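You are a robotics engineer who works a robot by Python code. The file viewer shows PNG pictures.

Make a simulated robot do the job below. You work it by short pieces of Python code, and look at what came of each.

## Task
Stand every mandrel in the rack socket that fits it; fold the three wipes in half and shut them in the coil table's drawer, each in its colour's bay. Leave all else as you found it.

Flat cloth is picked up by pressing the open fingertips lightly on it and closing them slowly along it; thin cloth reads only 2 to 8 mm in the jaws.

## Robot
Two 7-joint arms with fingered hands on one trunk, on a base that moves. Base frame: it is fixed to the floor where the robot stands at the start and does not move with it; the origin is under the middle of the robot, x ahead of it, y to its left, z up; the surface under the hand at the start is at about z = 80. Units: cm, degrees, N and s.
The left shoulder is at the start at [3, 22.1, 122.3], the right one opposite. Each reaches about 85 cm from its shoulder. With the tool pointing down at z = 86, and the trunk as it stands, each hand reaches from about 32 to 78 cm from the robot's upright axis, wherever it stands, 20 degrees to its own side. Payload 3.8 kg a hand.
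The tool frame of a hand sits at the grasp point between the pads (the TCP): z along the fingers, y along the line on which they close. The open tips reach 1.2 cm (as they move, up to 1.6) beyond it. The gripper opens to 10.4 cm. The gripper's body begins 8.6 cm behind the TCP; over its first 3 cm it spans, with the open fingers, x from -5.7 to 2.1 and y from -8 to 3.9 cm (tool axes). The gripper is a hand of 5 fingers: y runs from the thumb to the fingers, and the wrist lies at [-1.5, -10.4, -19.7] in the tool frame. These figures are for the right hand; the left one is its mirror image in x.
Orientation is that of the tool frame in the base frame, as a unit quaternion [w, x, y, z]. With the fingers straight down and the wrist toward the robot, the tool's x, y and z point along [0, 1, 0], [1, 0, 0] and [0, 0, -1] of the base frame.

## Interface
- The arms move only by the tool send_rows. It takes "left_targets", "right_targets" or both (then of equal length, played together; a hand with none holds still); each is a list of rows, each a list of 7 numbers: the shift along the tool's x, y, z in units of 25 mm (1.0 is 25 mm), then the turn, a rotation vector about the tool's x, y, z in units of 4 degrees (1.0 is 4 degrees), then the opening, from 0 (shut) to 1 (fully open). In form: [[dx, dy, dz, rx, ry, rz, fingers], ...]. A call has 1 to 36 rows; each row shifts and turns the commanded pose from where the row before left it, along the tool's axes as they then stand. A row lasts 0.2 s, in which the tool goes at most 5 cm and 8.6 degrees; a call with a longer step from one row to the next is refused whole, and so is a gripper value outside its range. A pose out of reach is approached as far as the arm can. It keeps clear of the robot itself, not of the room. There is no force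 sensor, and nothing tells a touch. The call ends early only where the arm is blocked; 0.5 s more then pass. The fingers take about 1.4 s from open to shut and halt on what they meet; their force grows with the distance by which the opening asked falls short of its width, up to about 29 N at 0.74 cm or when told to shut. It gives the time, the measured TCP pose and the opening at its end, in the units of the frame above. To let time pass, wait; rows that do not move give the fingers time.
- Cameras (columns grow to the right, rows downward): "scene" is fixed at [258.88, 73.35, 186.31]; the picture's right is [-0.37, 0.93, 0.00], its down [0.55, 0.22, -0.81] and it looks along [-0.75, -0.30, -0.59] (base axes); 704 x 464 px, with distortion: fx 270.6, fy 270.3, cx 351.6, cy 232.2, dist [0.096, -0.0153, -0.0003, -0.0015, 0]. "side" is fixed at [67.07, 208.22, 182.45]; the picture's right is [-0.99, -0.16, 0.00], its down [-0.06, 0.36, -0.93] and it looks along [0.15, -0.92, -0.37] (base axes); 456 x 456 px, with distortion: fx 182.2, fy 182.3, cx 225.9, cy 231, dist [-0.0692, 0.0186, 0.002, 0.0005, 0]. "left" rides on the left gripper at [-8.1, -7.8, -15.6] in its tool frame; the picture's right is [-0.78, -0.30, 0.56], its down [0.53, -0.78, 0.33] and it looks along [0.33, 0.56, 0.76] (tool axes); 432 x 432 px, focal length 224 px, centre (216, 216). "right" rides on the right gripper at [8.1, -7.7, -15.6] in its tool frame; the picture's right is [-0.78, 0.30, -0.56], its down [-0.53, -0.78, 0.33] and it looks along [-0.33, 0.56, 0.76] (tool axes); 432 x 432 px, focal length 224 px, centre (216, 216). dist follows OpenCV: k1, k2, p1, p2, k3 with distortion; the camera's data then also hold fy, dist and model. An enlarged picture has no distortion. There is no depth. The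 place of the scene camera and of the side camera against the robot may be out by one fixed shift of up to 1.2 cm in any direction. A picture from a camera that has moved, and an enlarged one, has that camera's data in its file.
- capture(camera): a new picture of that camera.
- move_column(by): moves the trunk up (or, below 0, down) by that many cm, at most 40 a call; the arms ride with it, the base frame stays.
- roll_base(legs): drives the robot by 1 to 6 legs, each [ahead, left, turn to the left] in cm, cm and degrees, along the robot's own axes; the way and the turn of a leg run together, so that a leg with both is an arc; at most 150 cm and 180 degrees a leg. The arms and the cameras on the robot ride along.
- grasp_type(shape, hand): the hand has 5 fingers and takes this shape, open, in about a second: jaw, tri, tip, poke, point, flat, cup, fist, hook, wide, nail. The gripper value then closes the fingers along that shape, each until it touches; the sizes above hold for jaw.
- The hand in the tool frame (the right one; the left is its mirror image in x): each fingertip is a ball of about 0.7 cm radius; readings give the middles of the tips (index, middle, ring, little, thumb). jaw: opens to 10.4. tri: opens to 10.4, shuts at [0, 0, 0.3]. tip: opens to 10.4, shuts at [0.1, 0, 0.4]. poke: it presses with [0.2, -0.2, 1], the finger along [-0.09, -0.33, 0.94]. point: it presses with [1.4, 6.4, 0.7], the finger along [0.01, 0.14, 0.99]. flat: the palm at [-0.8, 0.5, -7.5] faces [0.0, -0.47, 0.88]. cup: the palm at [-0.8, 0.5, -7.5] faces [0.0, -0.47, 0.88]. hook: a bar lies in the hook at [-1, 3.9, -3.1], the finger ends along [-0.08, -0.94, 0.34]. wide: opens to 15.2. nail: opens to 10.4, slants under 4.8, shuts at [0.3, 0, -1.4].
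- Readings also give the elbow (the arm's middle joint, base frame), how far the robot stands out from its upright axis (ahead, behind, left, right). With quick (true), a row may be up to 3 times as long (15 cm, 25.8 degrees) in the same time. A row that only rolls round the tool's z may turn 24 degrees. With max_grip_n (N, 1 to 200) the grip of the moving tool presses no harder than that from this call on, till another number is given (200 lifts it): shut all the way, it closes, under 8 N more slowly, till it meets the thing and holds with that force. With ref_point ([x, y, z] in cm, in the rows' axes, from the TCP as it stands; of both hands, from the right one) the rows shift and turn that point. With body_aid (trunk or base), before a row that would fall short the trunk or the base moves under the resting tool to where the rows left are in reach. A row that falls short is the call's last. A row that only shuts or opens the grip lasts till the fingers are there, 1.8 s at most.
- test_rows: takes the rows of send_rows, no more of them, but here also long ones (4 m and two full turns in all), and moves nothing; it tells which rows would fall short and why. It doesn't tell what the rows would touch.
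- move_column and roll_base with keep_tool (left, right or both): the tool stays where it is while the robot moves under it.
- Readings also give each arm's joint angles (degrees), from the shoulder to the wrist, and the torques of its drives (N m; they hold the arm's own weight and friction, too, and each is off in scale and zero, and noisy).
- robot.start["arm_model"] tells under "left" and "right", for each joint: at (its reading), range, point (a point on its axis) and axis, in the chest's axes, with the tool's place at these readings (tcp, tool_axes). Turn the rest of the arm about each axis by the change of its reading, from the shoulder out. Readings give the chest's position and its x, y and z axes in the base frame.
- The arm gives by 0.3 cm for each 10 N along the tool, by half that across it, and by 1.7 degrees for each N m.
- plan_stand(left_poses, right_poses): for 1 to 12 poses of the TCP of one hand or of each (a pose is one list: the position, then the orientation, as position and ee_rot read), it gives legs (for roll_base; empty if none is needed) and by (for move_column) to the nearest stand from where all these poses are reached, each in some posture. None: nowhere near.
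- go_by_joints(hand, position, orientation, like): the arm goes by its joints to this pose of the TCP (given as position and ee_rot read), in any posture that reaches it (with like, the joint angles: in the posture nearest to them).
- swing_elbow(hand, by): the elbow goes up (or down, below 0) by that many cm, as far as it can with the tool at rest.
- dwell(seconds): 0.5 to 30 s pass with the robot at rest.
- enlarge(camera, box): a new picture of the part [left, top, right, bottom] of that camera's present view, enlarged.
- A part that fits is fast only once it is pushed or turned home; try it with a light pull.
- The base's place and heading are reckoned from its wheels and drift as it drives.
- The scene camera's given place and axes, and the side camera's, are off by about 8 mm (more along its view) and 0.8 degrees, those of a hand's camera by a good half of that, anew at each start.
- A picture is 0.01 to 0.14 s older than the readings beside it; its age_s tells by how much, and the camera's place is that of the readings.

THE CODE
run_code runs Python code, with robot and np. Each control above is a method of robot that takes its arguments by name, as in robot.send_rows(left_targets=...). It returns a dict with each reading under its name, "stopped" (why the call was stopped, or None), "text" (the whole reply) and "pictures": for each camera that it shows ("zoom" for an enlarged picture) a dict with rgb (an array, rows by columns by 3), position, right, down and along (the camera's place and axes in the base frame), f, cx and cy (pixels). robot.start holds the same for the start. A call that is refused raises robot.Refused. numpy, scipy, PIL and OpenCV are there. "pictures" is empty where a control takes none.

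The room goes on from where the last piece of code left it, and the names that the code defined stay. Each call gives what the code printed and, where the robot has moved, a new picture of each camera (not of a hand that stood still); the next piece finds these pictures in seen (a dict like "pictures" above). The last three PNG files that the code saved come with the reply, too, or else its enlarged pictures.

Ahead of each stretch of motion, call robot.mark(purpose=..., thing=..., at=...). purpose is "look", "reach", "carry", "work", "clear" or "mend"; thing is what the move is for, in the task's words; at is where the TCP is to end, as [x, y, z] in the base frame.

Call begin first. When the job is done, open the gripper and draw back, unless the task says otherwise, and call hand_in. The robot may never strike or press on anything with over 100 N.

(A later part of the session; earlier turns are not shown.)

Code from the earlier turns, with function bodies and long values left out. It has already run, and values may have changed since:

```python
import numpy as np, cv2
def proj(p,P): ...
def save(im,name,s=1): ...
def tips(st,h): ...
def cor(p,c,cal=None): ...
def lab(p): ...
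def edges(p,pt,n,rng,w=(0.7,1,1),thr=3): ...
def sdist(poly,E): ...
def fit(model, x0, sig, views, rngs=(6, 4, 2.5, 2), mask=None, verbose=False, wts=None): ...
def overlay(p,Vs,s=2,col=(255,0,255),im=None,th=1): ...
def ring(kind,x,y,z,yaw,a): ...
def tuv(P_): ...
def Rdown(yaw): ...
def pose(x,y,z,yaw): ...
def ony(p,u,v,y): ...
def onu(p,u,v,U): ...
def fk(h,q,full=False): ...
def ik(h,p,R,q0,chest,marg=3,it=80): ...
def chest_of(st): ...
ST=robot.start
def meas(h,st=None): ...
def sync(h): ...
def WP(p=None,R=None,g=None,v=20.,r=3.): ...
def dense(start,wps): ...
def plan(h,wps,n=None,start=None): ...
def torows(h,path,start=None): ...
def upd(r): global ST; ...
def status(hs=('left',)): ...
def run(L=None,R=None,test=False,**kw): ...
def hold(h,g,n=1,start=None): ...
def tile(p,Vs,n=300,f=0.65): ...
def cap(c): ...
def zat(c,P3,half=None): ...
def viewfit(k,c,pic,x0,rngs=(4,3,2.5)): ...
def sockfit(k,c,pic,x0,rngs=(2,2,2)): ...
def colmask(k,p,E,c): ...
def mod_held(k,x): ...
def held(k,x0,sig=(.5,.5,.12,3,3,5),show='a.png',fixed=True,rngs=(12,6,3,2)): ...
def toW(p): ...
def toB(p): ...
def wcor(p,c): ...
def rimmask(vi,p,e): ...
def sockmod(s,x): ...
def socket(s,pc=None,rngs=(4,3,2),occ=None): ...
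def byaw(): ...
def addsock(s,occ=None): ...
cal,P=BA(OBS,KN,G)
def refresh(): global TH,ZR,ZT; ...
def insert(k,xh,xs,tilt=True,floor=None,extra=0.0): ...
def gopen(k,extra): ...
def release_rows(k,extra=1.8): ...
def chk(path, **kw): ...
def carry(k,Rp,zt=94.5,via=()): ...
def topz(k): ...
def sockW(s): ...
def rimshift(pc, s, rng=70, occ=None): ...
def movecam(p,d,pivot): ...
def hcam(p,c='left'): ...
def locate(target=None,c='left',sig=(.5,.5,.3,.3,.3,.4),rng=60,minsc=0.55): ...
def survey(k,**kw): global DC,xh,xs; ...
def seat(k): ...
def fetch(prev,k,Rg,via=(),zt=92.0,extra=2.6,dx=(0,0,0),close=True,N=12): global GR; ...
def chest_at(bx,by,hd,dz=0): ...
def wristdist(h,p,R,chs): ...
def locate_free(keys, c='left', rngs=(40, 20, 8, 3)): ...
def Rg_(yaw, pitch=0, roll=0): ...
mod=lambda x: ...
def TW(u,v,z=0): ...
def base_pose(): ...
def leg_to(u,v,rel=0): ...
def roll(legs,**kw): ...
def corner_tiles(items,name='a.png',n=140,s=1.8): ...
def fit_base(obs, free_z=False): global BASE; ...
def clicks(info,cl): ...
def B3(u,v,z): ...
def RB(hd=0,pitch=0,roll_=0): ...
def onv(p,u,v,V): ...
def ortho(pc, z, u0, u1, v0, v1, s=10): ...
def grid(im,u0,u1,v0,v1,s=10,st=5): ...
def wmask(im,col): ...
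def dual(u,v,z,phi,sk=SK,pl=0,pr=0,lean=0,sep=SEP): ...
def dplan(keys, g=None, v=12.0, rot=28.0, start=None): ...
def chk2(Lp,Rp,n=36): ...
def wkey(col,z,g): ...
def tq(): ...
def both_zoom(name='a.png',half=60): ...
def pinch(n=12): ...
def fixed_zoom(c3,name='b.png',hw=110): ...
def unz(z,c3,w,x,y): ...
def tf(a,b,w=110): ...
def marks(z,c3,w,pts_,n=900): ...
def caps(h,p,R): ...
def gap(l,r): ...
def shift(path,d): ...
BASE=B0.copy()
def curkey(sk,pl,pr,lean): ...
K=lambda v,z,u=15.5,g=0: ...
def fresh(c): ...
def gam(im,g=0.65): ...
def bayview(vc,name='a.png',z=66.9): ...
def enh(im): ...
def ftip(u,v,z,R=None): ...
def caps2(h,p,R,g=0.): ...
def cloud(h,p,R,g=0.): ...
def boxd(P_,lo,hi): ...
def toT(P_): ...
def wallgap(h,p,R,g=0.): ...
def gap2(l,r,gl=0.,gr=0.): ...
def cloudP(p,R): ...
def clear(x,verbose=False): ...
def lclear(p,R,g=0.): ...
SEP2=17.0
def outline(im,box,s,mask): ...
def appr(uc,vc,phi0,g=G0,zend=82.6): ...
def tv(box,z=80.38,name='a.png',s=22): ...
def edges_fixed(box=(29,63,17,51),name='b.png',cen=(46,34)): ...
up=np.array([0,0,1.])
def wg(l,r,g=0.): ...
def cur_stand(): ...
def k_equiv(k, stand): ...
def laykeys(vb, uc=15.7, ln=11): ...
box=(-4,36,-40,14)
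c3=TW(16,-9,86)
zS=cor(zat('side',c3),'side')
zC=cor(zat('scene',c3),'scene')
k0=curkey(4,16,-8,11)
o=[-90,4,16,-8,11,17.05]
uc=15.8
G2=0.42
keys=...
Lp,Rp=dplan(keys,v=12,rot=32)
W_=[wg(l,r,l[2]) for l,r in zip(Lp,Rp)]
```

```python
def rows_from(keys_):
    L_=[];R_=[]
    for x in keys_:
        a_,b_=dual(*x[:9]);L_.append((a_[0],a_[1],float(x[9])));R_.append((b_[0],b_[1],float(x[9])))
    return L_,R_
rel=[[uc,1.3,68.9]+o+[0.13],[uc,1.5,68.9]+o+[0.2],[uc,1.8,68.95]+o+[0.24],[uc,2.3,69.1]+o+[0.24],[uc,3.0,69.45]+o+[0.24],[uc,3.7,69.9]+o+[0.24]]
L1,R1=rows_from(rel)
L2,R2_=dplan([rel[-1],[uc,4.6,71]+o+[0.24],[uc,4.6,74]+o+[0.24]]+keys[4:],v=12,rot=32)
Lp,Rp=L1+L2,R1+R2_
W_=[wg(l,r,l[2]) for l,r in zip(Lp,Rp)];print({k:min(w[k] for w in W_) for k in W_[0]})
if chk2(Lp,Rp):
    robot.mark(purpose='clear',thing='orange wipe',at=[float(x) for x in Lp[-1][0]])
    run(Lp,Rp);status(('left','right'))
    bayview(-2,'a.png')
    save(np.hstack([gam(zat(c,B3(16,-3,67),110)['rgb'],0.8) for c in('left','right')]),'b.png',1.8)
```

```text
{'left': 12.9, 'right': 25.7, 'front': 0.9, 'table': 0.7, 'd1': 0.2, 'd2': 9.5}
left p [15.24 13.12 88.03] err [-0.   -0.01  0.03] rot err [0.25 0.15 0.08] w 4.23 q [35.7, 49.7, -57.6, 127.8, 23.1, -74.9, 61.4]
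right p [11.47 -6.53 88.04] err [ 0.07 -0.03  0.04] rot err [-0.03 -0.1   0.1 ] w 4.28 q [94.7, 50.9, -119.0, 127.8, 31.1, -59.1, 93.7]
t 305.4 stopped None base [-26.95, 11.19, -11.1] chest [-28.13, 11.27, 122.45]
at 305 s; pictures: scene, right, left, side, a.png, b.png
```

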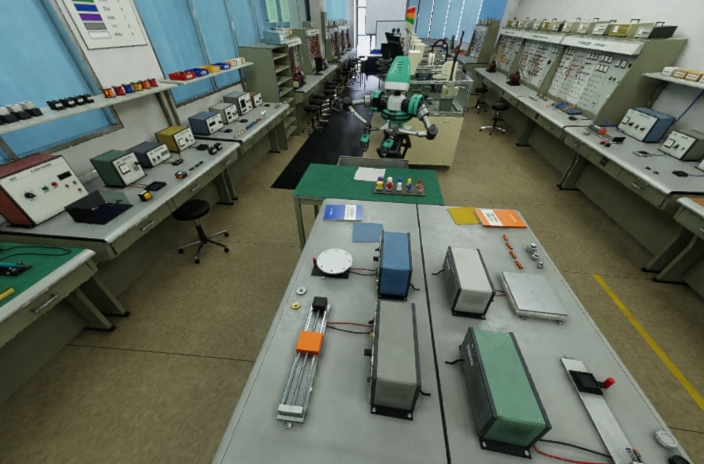

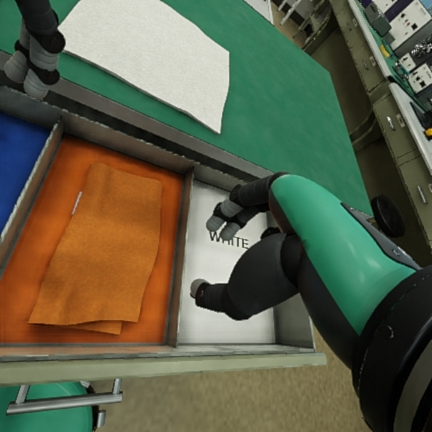

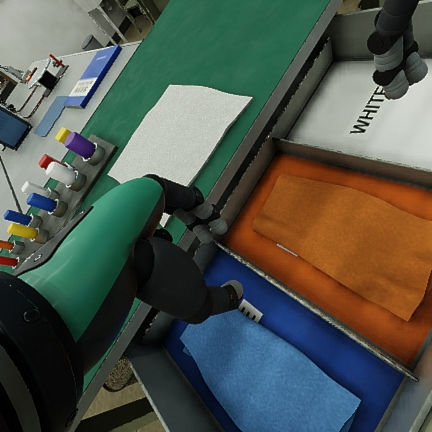

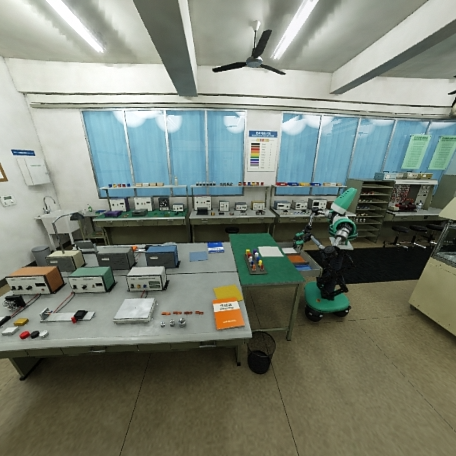

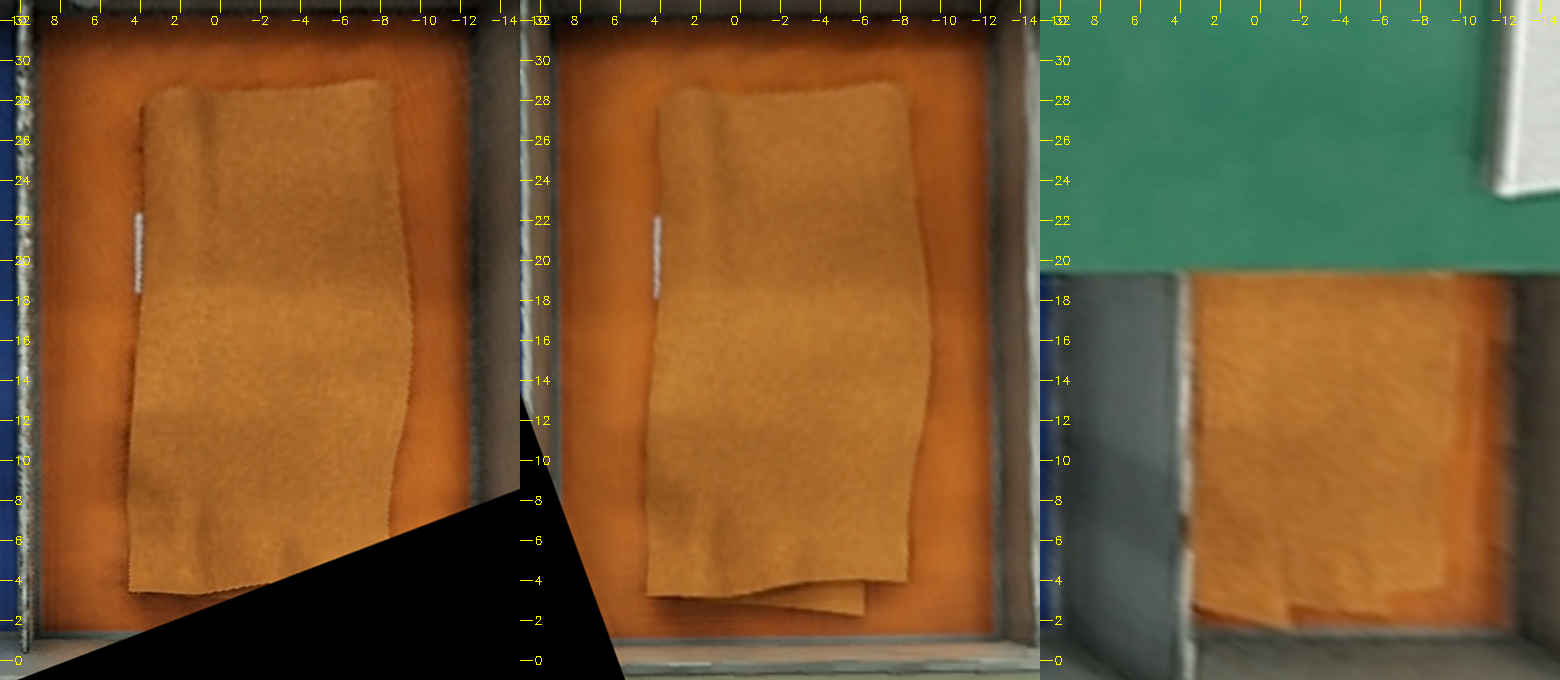

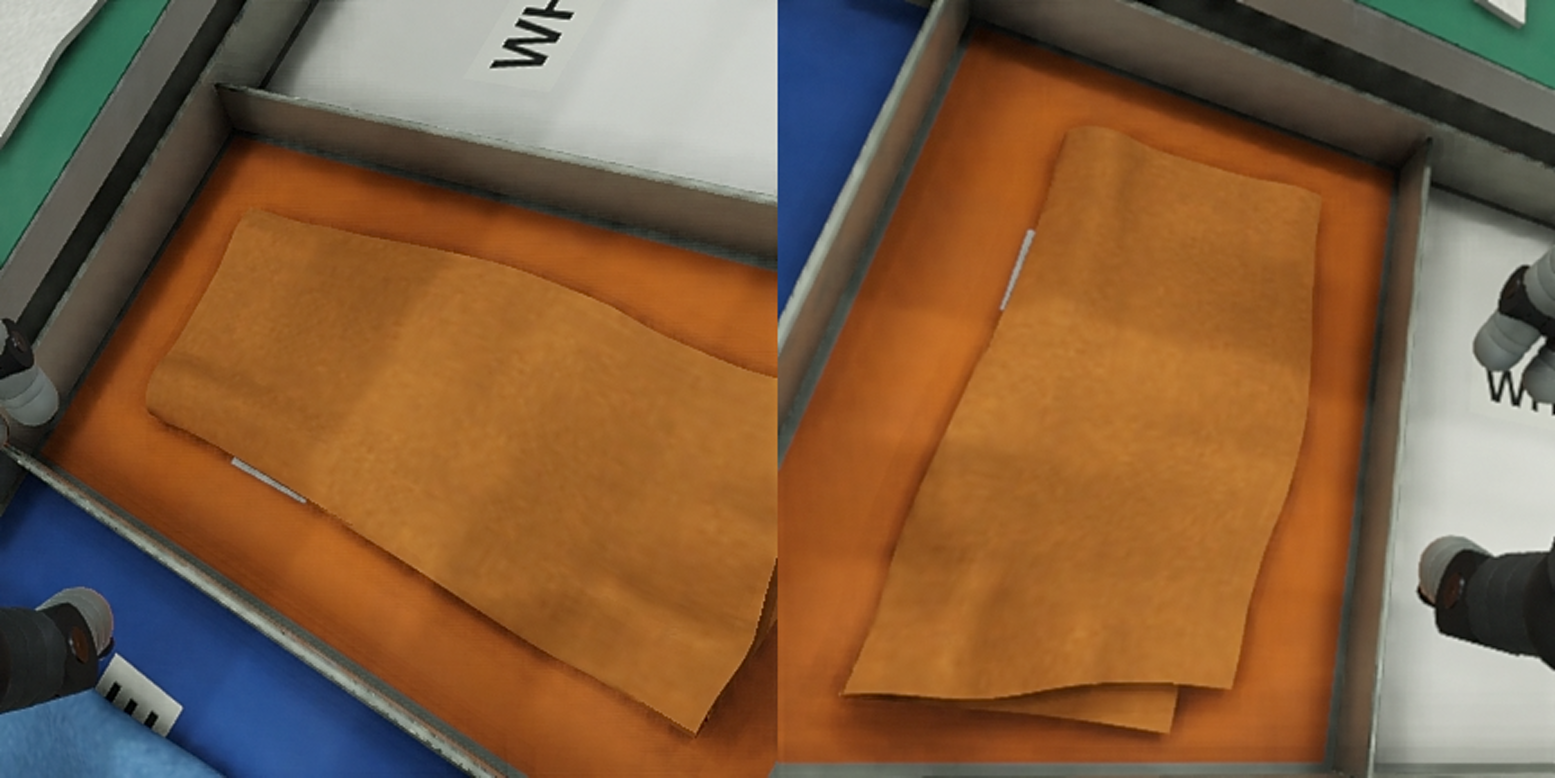

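```python
lg=leg_to(-22.5,0.8,-2.5);print(lg)
robot.mark(purpose='reach',thing='white wipe',at=[float(x) for x in B3(18.5,9,88)])
roll([lg]);status(('left','right'))
vis=[]
for c in('left','right'):
    for k in('wh_fl','wh_fr','wh_nl','wh_nr'):
        uv=proj(fresh(c),P[k])[0]
        if 5<uv[0]<427 and 5<uv[1]<427: vis.append((c,k,P[k]))
info=corner_tiles(vis,'a.png',n=120,s=1.6);print([(i[0],i[1]) for i in info])
```

```text
[5.185340484620174, -15.788355011796972, 22.028936195057593]
base [-22.69   1.02   0.  ] -2.728936195057594 None
left p [16.82 12.77 88.  ] err [ 0.42 -0.36 -0.  ] rot err [ 0.1   0.29 -0.09] w 4.23 q [35.7, 49.7, -57.7, 127.7, 23.2, -74.8, 61.3]
right p [20.41 -6.64 87.92] err [ 0.29 -0.12 -0.08] rot err [ 0.03 -0.05  0.02] w 4.28 q [94.7, 50.8, -119.0, 127.7, 31.2, -59.1, 93.7]
t 307.4 stopped None base [-22.06, -4.34, 10.7] chest [-22.86, -4.83, 122.51]
[('left', 'wh_fl'), ('left', 'wh_fr'), ('left', 'wh_nl'), ('left', 'wh_nr'), ('right', 'wh_fl'), ('right', 'wh_fr'), ('right', 'wh_nl'), ('right', 'wh_nr')]
at 307 s; pictures: scene, right, left, side, a.png
```

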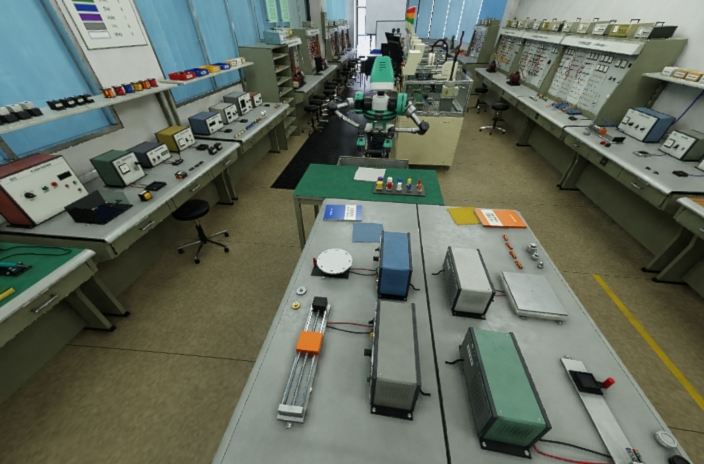

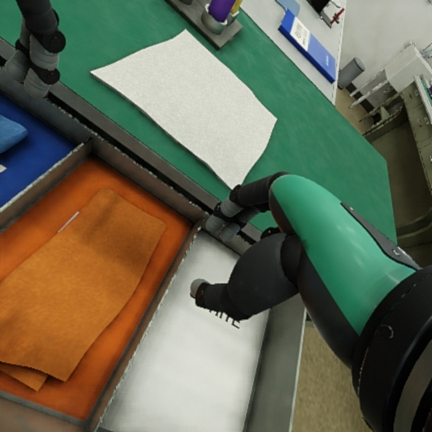

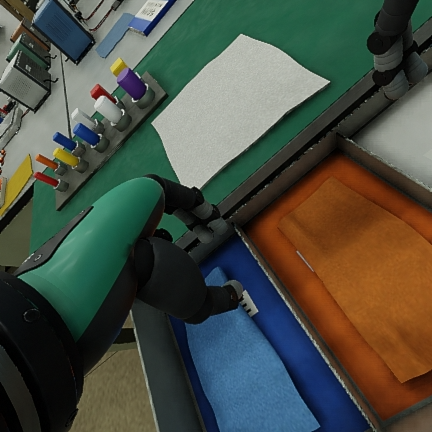

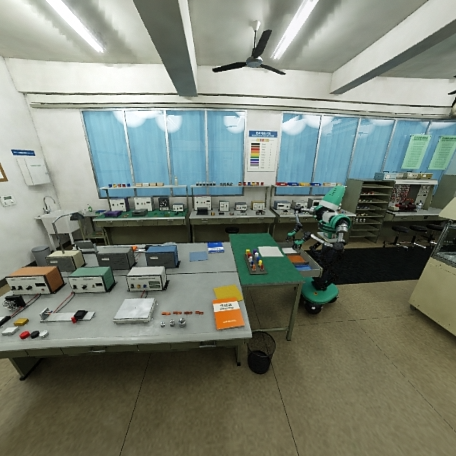

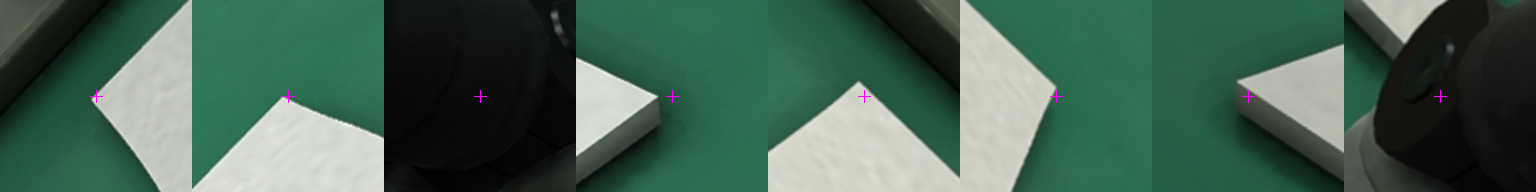

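```python
obs=clicks(info,[(92,99),(283,97),None,(657,96),(858,82),(1057,87),(1237,81),None])
fit_base(obs);print(cur_stand())
box=(29,63,-19,15)
T=[]
for c in('left','right'):
    T.append(grid(ortho(hcam(zat(c,B3(44,-2,80.4),110),c),80.38,*box,s=22),*box,s=22,st=2))
save(np.hstack(T),'a.png')
for im in T:
    f=im.astype(float);m=(f.min(2)>165)&(f[...,0]>f[...,1]*0.9)
    for v in (9,6.4,3,-2,-7,-10.6,-13):
        col=m[:,int((box[3]-v)*22)];idx=np.where(col[45:700])[0]+45
        print(v,round(box[1]-idx.max()/22,2),round(box[1]-idx.min()/22,2),round(box[1]-(idx.max()+idx.min())/44,2),end=' | ')
    row=m[int((box[1]-46.3)*22)];idx=np.where(row[40:])[0]+40;print('\nv range',box[3]-idx.min()/22,box[3]-idx.max()/22)
```

```text
drift [-0.3  -0.17  0.12] res px [-1.3  0.1 -2.1  2.7 -0.3  4.3  1.1  4.1 -3.2  1.4  3.1  2.1]
[-22.79   0.85  -2.72]
9 35.36 58.91 47.14 | 6.4 34.45 58.86 46.66 | 3 34.45 58.91 46.68 | -2 33.95 59.23 46.59 | -7 34.0 59.05 46.52 | -10.6 33.32 57.91 45.61 | -13 32.86 57.77 45.32 | 
v range 10.227272727272727 -15.136363636363637
9 34.36 59.14 46.75 | 6.4 34.55 59.09 46.82 | 3 34.55 59.14 46.84 | -2 34.05 59.41 46.73 | -7 34.14 59.23 46.68 | -10.6 33.45 58.14 45.8 | -13 34.05 57.95 46.0 | 
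v range 10.318181818181818 -15.136363636363637
at 307 s; pictures: a.png
```

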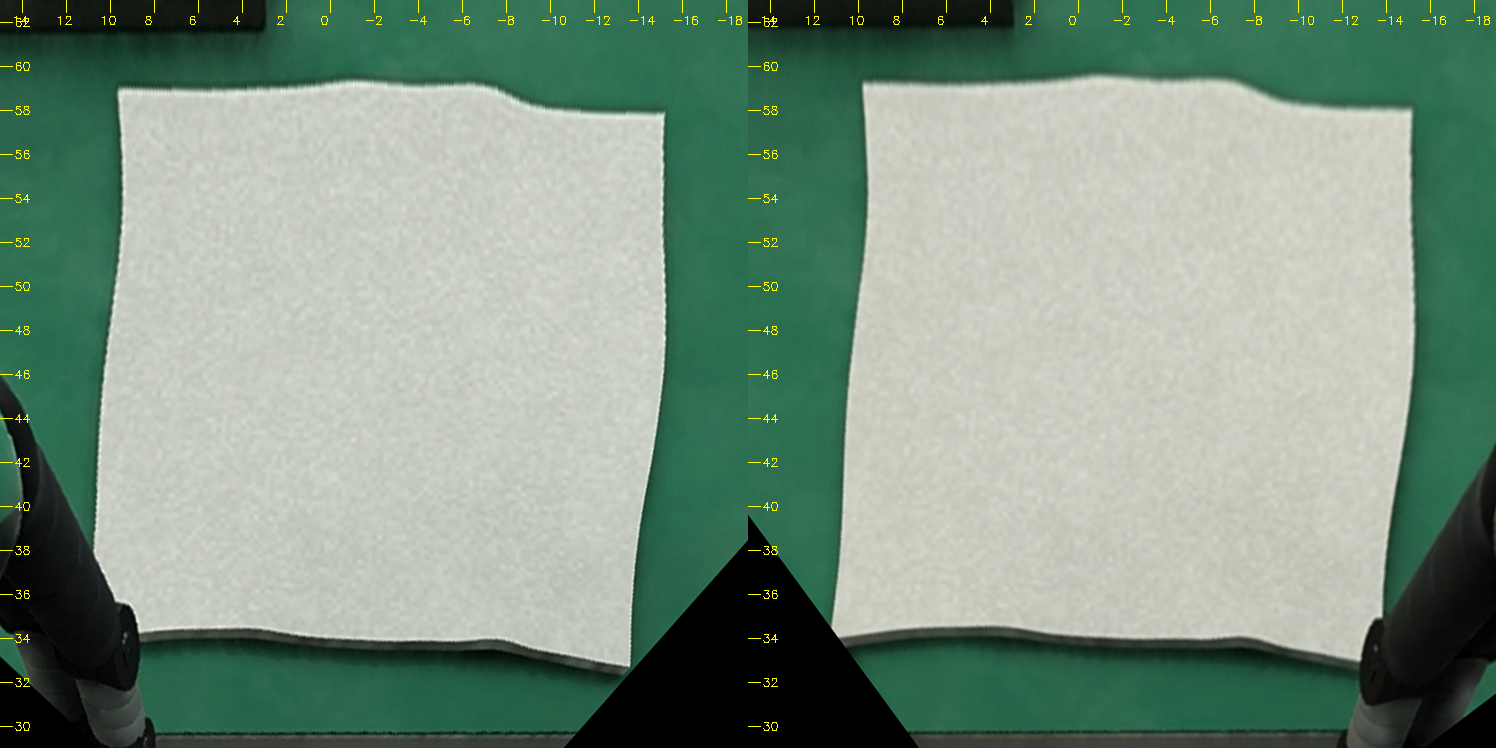

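```python
sync('left');sync('right')
uL,uR,vc=47.1,46.05,-2.45
phi0=np.degrees(np.arctan2(uR-uL,SEP2));uc=(uL+uR)/2;G1=0.55
a,b=dual(uc,vc,81.0,phi0,7,0,0,-4,SEP2);b=(b[0]+0.08*up,b[1])
a1,b1=dual(uc-2.5,vc,87,phi0,7,0,0,-4,SEP2+0.5)
Lp=plan('left',[WP(a1[0],a1[1],G1,v=22,r=3.5),WP(a[0]+1.5*up,a[1],G1,v=10,r=0.7),WP(a[0],a[1],G1,v=3.5)])
Rp=plan('right',[WP(b1[0],b1[1],G1,v=22,r=3.5),WP(b[0]+1.5*up,b[1],G1,v=10,r=0.7),WP(b[0],b[1],G1,v=3.5)],n=len(Lp))
print(phi0,min(gap(l,r) for l,r in zip(Lp,Rp)))
if chk2(Lp,Rp):
    robot.mark(purpose='reach',thing='white wipe',at=[float(x) for x in a[0]])
    r=run(Lp,Rp);status(('left','right'))
    for h in('left','right'): print(h,toT(tips(ST,h))[[0,1,4]].round(2))
    print(tq())
    tv((29,63,-19,15))
```

```text
-3.53436713876477 1.1466166999735705
left p [44.46 17.2  81.47] err [-0.26  0.28  0.47] rot err [-0.21 -0.39  0.13] w 5.66 q [63.0, 7.0, -56.2, 35.0, 41.3, -43.0, 20.1]
right p [47.77  0.35 81.55] err [0.13 0.17 0.47] rot err [ 0.07 -0.34  0.19] w 5.65 q [78.8, 7.9, -107.8, 34.1, 80.0, -31.3, 34.4]
t 310.4 stopped None base [-22.09, -4.31, 10.7] chest [-23.1, -4.74, 122.36]
left [[50.29  4.75 81.19]
 [50.54  6.5  81.08]
 [43.28  7.07 81.07]]
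right [[ 49.76  -9.65  81.25]
 [ 49.71 -11.42  81.09]
 [ 42.52 -11.15  81.18]]
(array([14.65, -0.41,  2.03,  2.23,  0.09,  0.35,  0.  ]), array([16.02, -0.21,  4.77,  0.07,  0.13,  0.07, -0.2 ]))
at 310 s; pictures: scene, right, left, side, a.png
```

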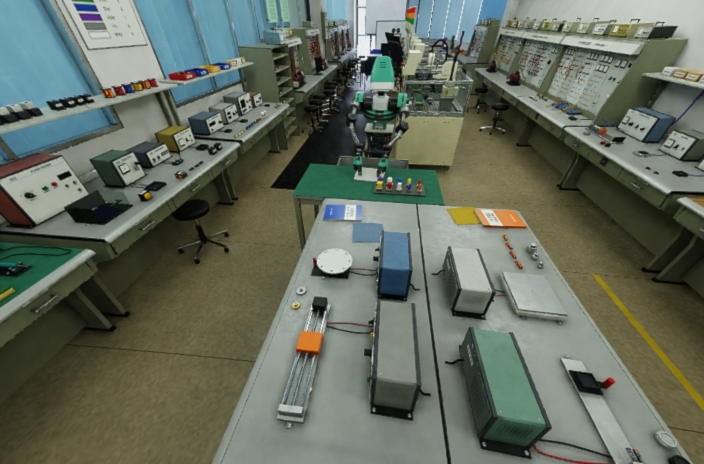

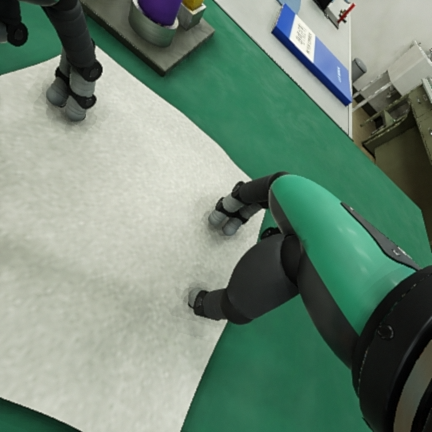

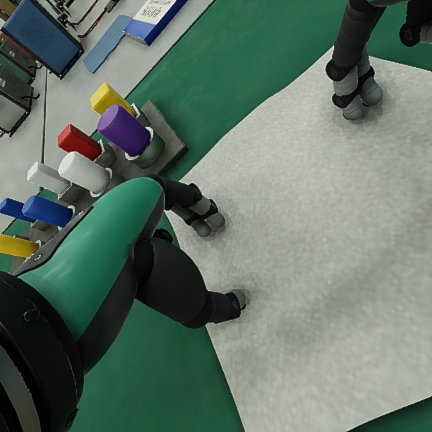

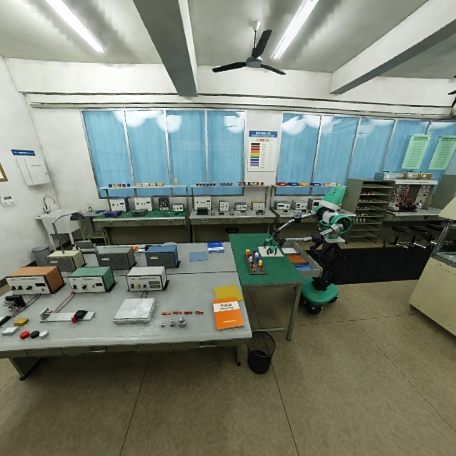

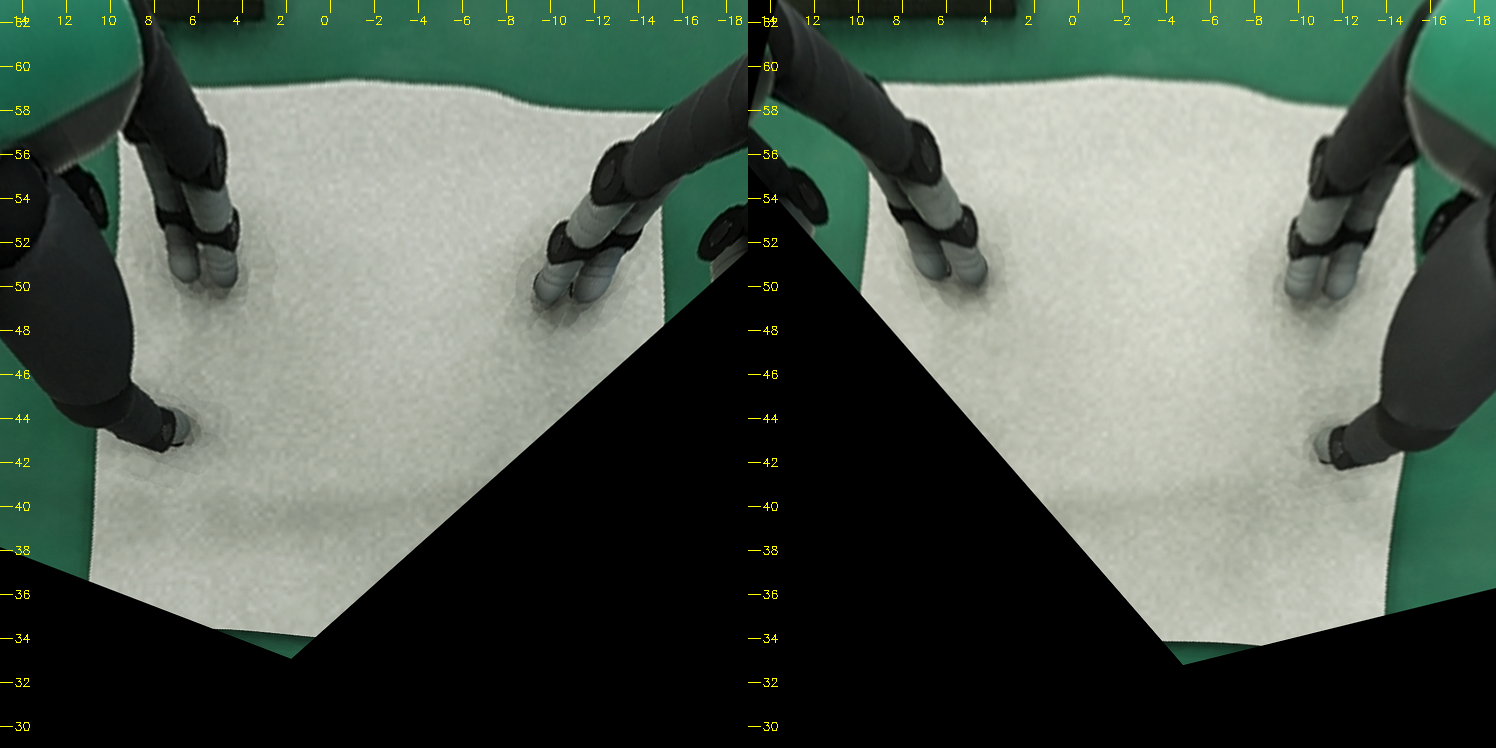

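```python
robot.mark(purpose='work',thing='white wipe',at=[float(x) for x in a[0]])
gs=list(np.linspace(G1,0,12)[1:])+[0.,0.]
run([(a[0],a[1],float(g)) for g in gs],[(b[0]-0.05*up,b[1],float(g)) for g in gs],max_grip_n=16)
status(('left','right'))
for h in('left','right'): print(h,toT(tips(ST,h))[[0,1,4]].round(2))
tv((29,63,-19,15),name='c.png')
save(np.hstack([gam(zat('left',meas('right')[0]+[0,0,1],50)['rgb'],1),gam(zat('right',meas('left')[0]+[0,0,1],50)['rgb'],1)]),'a.png',1.8)
edges_fixed((29,63,-19,15),cen=(46,-2))
```

```text
left p [44.7  16.99 81.42] err [-0.02  0.07  0.42] rot err [-0.28 -0.47  0.13] w 1.47 q [63.2, 6.8, -56.2, 34.7, 41.4, -43.0, 19.9]
right p [47.79  0.38 81.42] err [0.15 0.2  0.39] rot err [ 0.07 -0.34  0.12] w 1.37 q [78.7, 7.7, -107.6, 33.7, 80.1, -31.2, 34.2]
t 314.3 stopped None base [-22.09, -4.31, 10.7] chest [-23.11, -4.64, 122.36]
left [[48.39  5.03 81.1 ]
 [48.56  6.74 81.01]
 [46.57  6.04 81.43]]
right [[ 47.61  -9.83  81.07]
 [ 47.64 -11.58  81.11]
 [ 45.69 -10.62  81.44]]
at 314 s; pictures: scene, right, left, side, c.png, a.png, b.png
```

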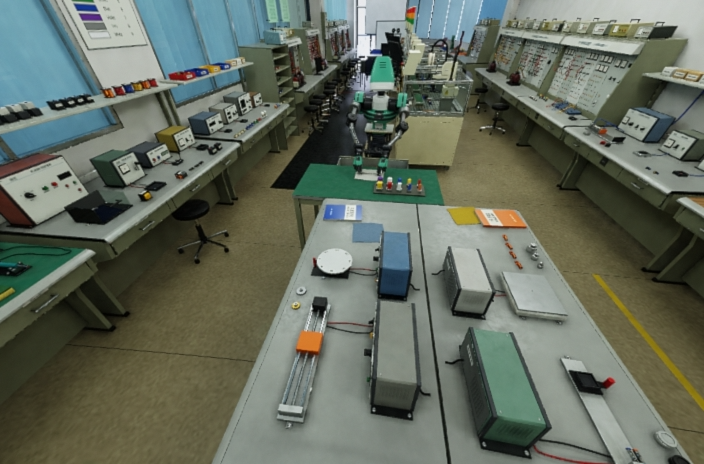

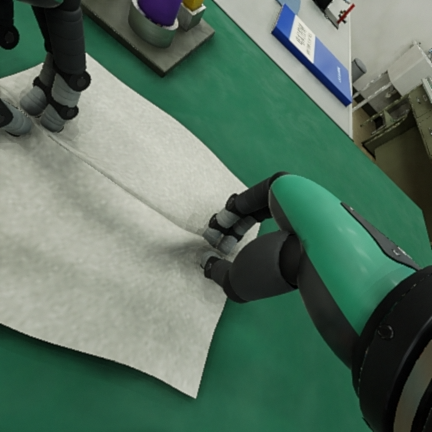

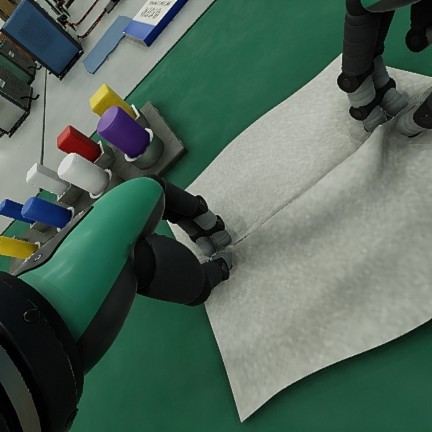

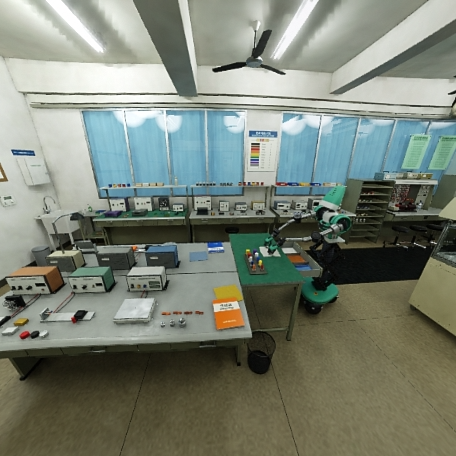

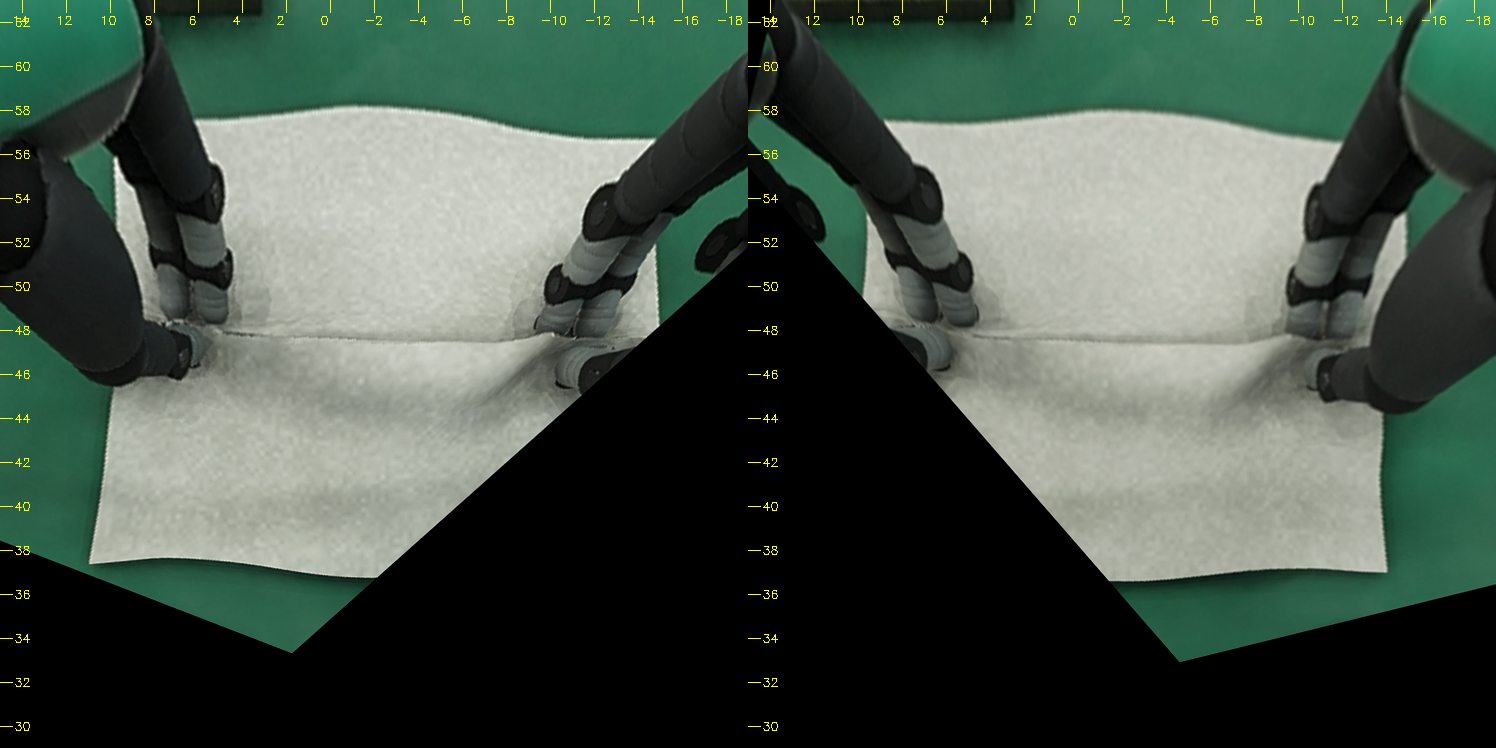

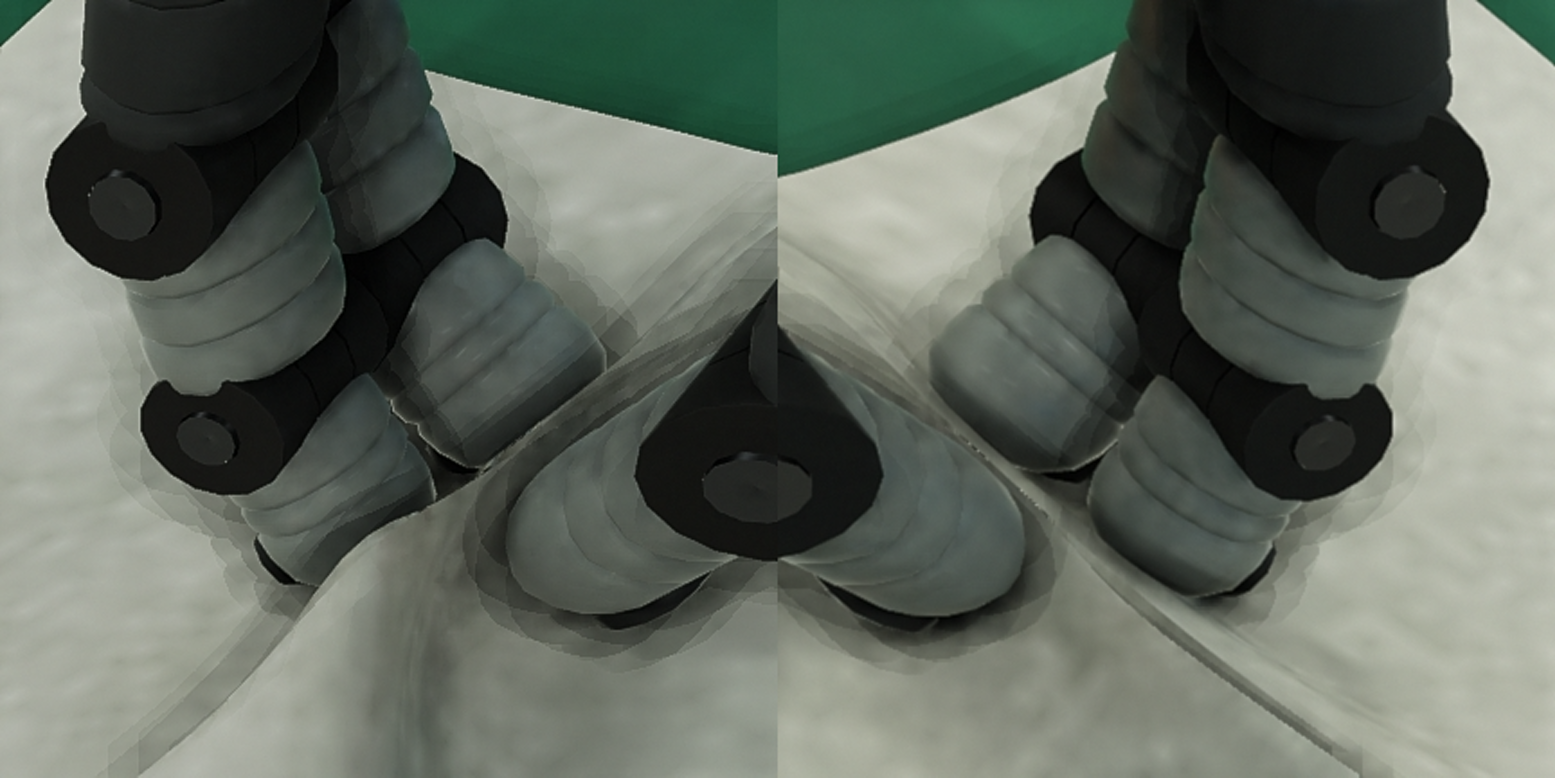

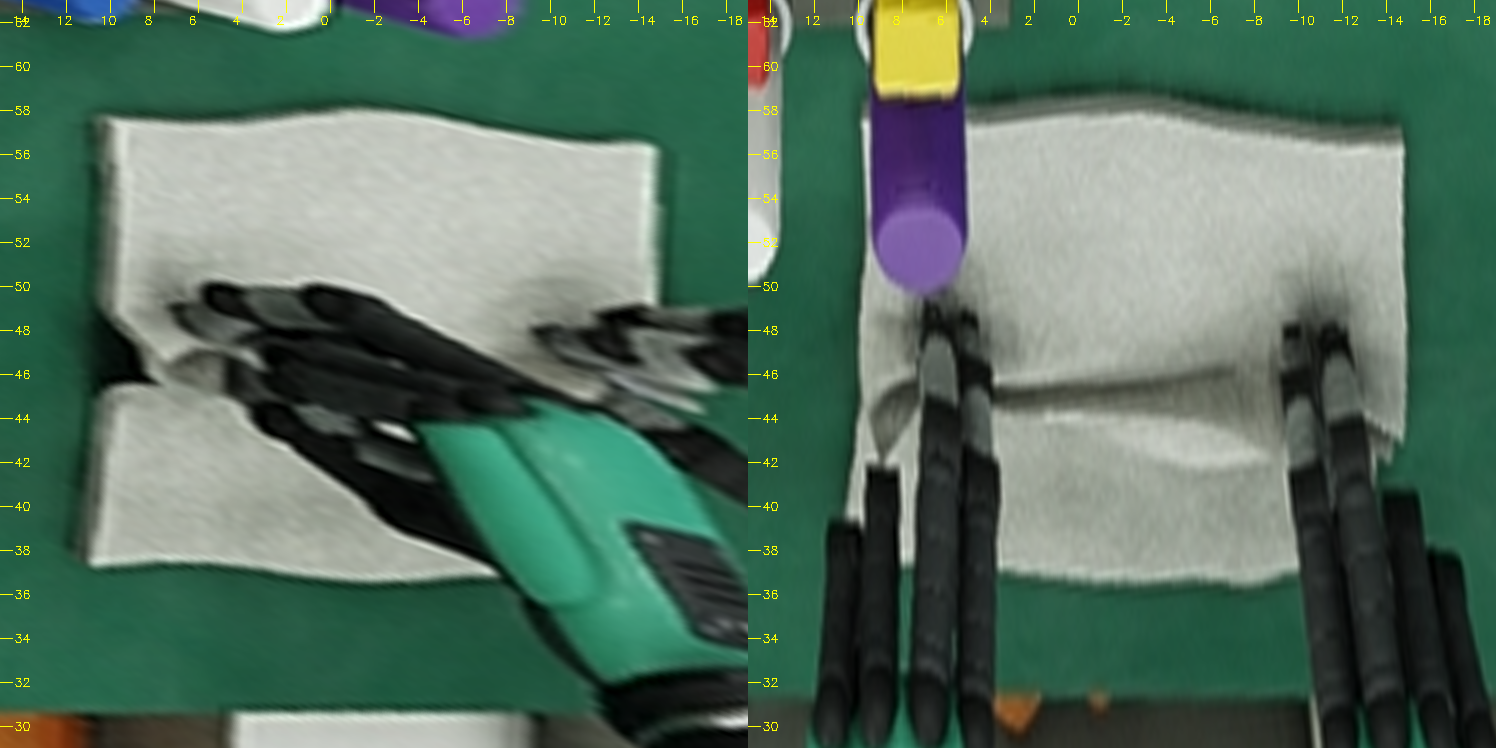

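```python
k0=curkey(7,0,0,-4);print(np.round(k0,2))
keys=[k0,[k0[0]-0.1,k0[1],85,k0[3],7,0,0,-4,k0[8],0],[45.5,k0[1],90,k0[3]-1.5,6,5,-3,-2,17,0],[40,k0[1]-1,94,-11,4,13,-7,2,17,0]]
Lp,Rp=dplan(keys,v=10)
print([round(float(gap(l,r)),1) for l,r in zip(Lp,Rp)])
if chk2(Lp,Rp):
    robot.mark(purpose='carry',thing='white wipe',at=[float(x) for x in Lp[-1][0]])
    run(Lp,Rp);status(('left','right'))
    fixed_zoom(TW(40,-3,88),'c.png',70)
kc=keys[-1]
```

```text
[46.58 -2.45 81.02 -3.53  7.    0.    0.   -4.   17.    0.  ]
[1.1, 1.1, 1.0, 0.7, 0.6, 0.7, 1.1, 1.7, 2.4, 2.8]
left p [39.32 14.8  94.11] err [-0.34  0.26  0.11] rot err [-0.18 -0.12 -0.06] w 0.87 q [57.6, 28.1, -58.2, 86.8, 25.2, -59.4, 40.9]
right p [40.33 -2.31 94.12] err [-0.04  0.13  0.12] rot err [-0.05  0.09  0.04] w 1.28 q [102.0, 23.4, -114.5, 75.7, 73.5, -57.2, 65.0]
t 316.7 stopped None base [-22.09, -4.31, 10.7] chest [-23.06, -4.63, 122.38]
at 317 s; pictures: scene, right, left, side, c.png
```

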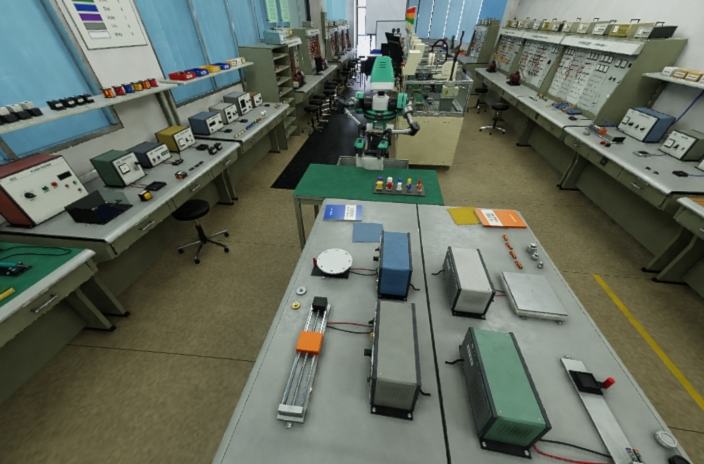

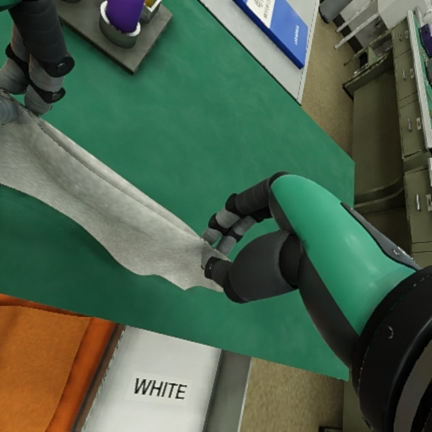

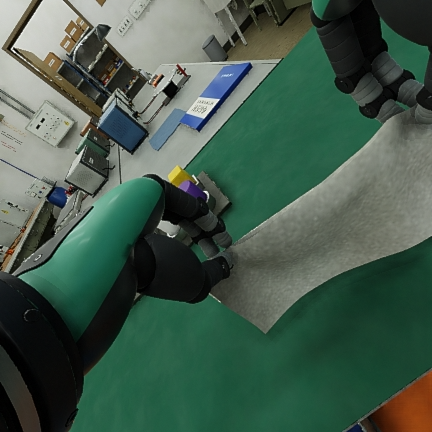

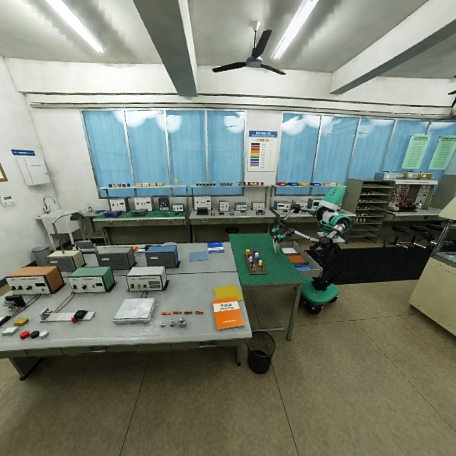

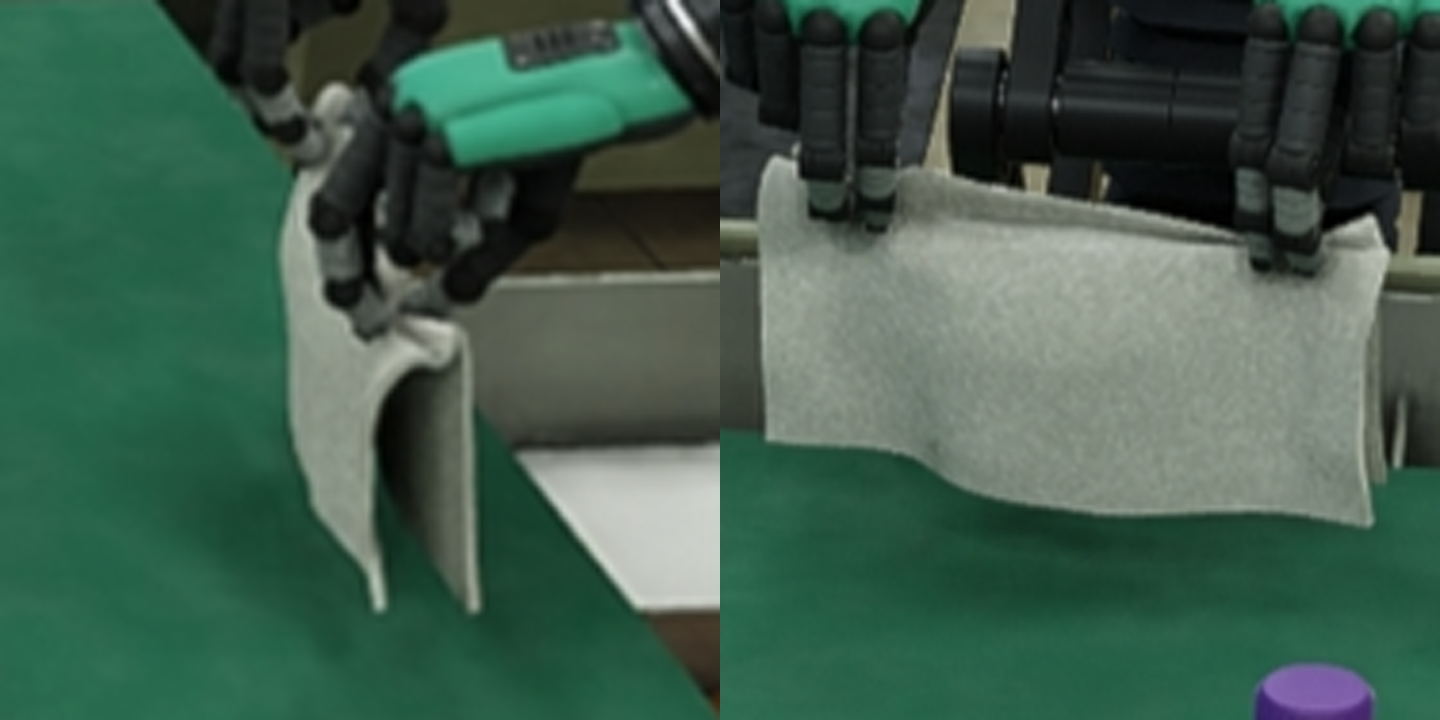

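```python
o=[-90,4,16,-8,11,17.0];uc=15.8;vb=-25.0
def lay2(vb): return [[uc,vb-7.2,92]+o+[0],[uc,vb-7.4,84]+o+[0],[uc,vb-8.2,77.8]+o+[0],[uc,vb-5.95,75.6]+o+[0],[uc,vb-1.45,72.6]+o+[0],[uc,vb+1.45,70.3]+o+[0],[uc,vb+3.2,68.9]+o+[0]]
for stand in (np.array([-24.8,-6,-25.]),np.array([-24.8,-12,-18.]),np.array([-24.5,-18,-12.])):
    LK=[k_equiv(k,stand) for k in lay2(vb)]
    mid=[(kc[0]+LK[0][0])/2+1,(kc[1]+LK[0][1])/2,94,(kc[3]+LK[0][3])/2,4,16,-8,7,17,0]
    Lp,Rp=dplan([kc,mid]+LK+[k_equiv([uc,vb+6.6,72]+o+[.25],stand),k_equiv([uc,vb+6.2,79,-82,4,16,-8,9,17,.3],stand)])
    print(stand,np.round(LK[0],1),len(Lp),round(min(gap(l,r) for l,r in zip(Lp,Rp)),1),chk2(Lp,Rp))
```

```text
[-24.8  -6.  -25. ] [ 24.7  -8.   92.  -67.7   4.   16.   -8.   11.   17.    0. ] 30 1.7 True
[-24.8 -12.  -18. ] [ 21.7  -7.9  92.  -74.7   4.   16.   -8.   11.   17.    0. ] 31 1.7 True
[-24.5 -18.  -12. ] [ 19.2  -6.6  92.  -80.7   4.   16.   -8.   11.   17.    0. ] 32 1.7 True
at 319 s; pictures: scene, side
```

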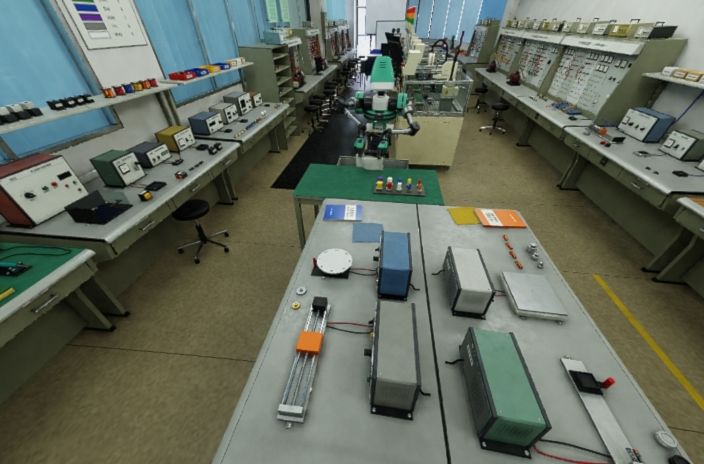

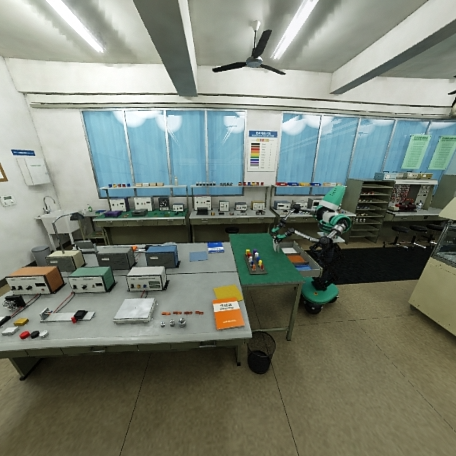

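```python
stand=np.array([-24.8,-10,-20.])
LK=[k_equiv(k,stand) for k in lay2(vb)]
mid=[(kc[0]+LK[0][0])/2+1,(kc[1]+LK[0][1])/2,94,(kc[3]+LK[0][3])/2,4,16,-8,7,17,0]
Lp,Rp=dplan([kc,mid,LK[0]],v=12,rot=30)
if chk2(Lp,Rp):
    robot.mark(purpose='carry',thing='white wipe',at=[float(x) for x in dual(*lay2(vb)[0][:9])[0][0]])
    r=run(Lp,Rp)
    if not r['stopped']:
        lg=leg_to(*stand);print(lg);roll([lg])
    status(('left','right'))
    print(toT(meas('left')[0]),toT(meas('right')[0]))
    c3=TW(16,-32,86);w=85
    zS=cor(zat('side',c3),'side');zC=cor(zat('scene',c3),'scene')
    save(np.hstack([marks(zS,c3,85,list(tips(ST,'left')@BASE[:3,:3].T+BASE[:3,3])+list(tips(ST,'right')@BASE[:3,:3].T+BASE[:3,3]),720),marks(zC,c3,114,list(tips(ST,'left')@BASE[:3,:3].T+BASE[:3,3]),720)]),'c.png')
    box=(-4,36,-44,-6)
    save(np.hstack([grid(gam(ortho(fresh('right'),66.4,*box,s=18),0.9),*box,s=18,st=2),grid(gam(ortho(fresh('left'),66.4,*box,s=18),0.9),*box,s=18,st=2)]),'a.png')
```

```text
[0.19855028040790756, -11.103113654819996, -17.28104985052442]
base [-24.79 -10.58   0.  ] -19.518950149475582 None
left p [ 31.36 -24.93  92.17] err [-0.29  0.74  0.17] rot err [ 0.02 -0.09 -0.26] w 0.71 q [60.5, 32.5, -69.6, 91.5, 74.6, -38.5, -28.6]
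right p [ 15.02 -29.21  92.05] err [-0.12  0.55  0.05] rot err [ 0.15 -0.11 -0.15] w 0.77 q [103.3, 24.3, -114.7, 110.2, 84.4, -97.4, 146.3]
t 327.6 stopped None base [-21.35, -15.92, -6.1] chest [-22.43, -15.46, 122.48]
[ 24.39 -31.58  92.17] [  7.5  -31.95  92.05]
at 329 s; pictures: scene, right, left, side, c.png, a.png
```

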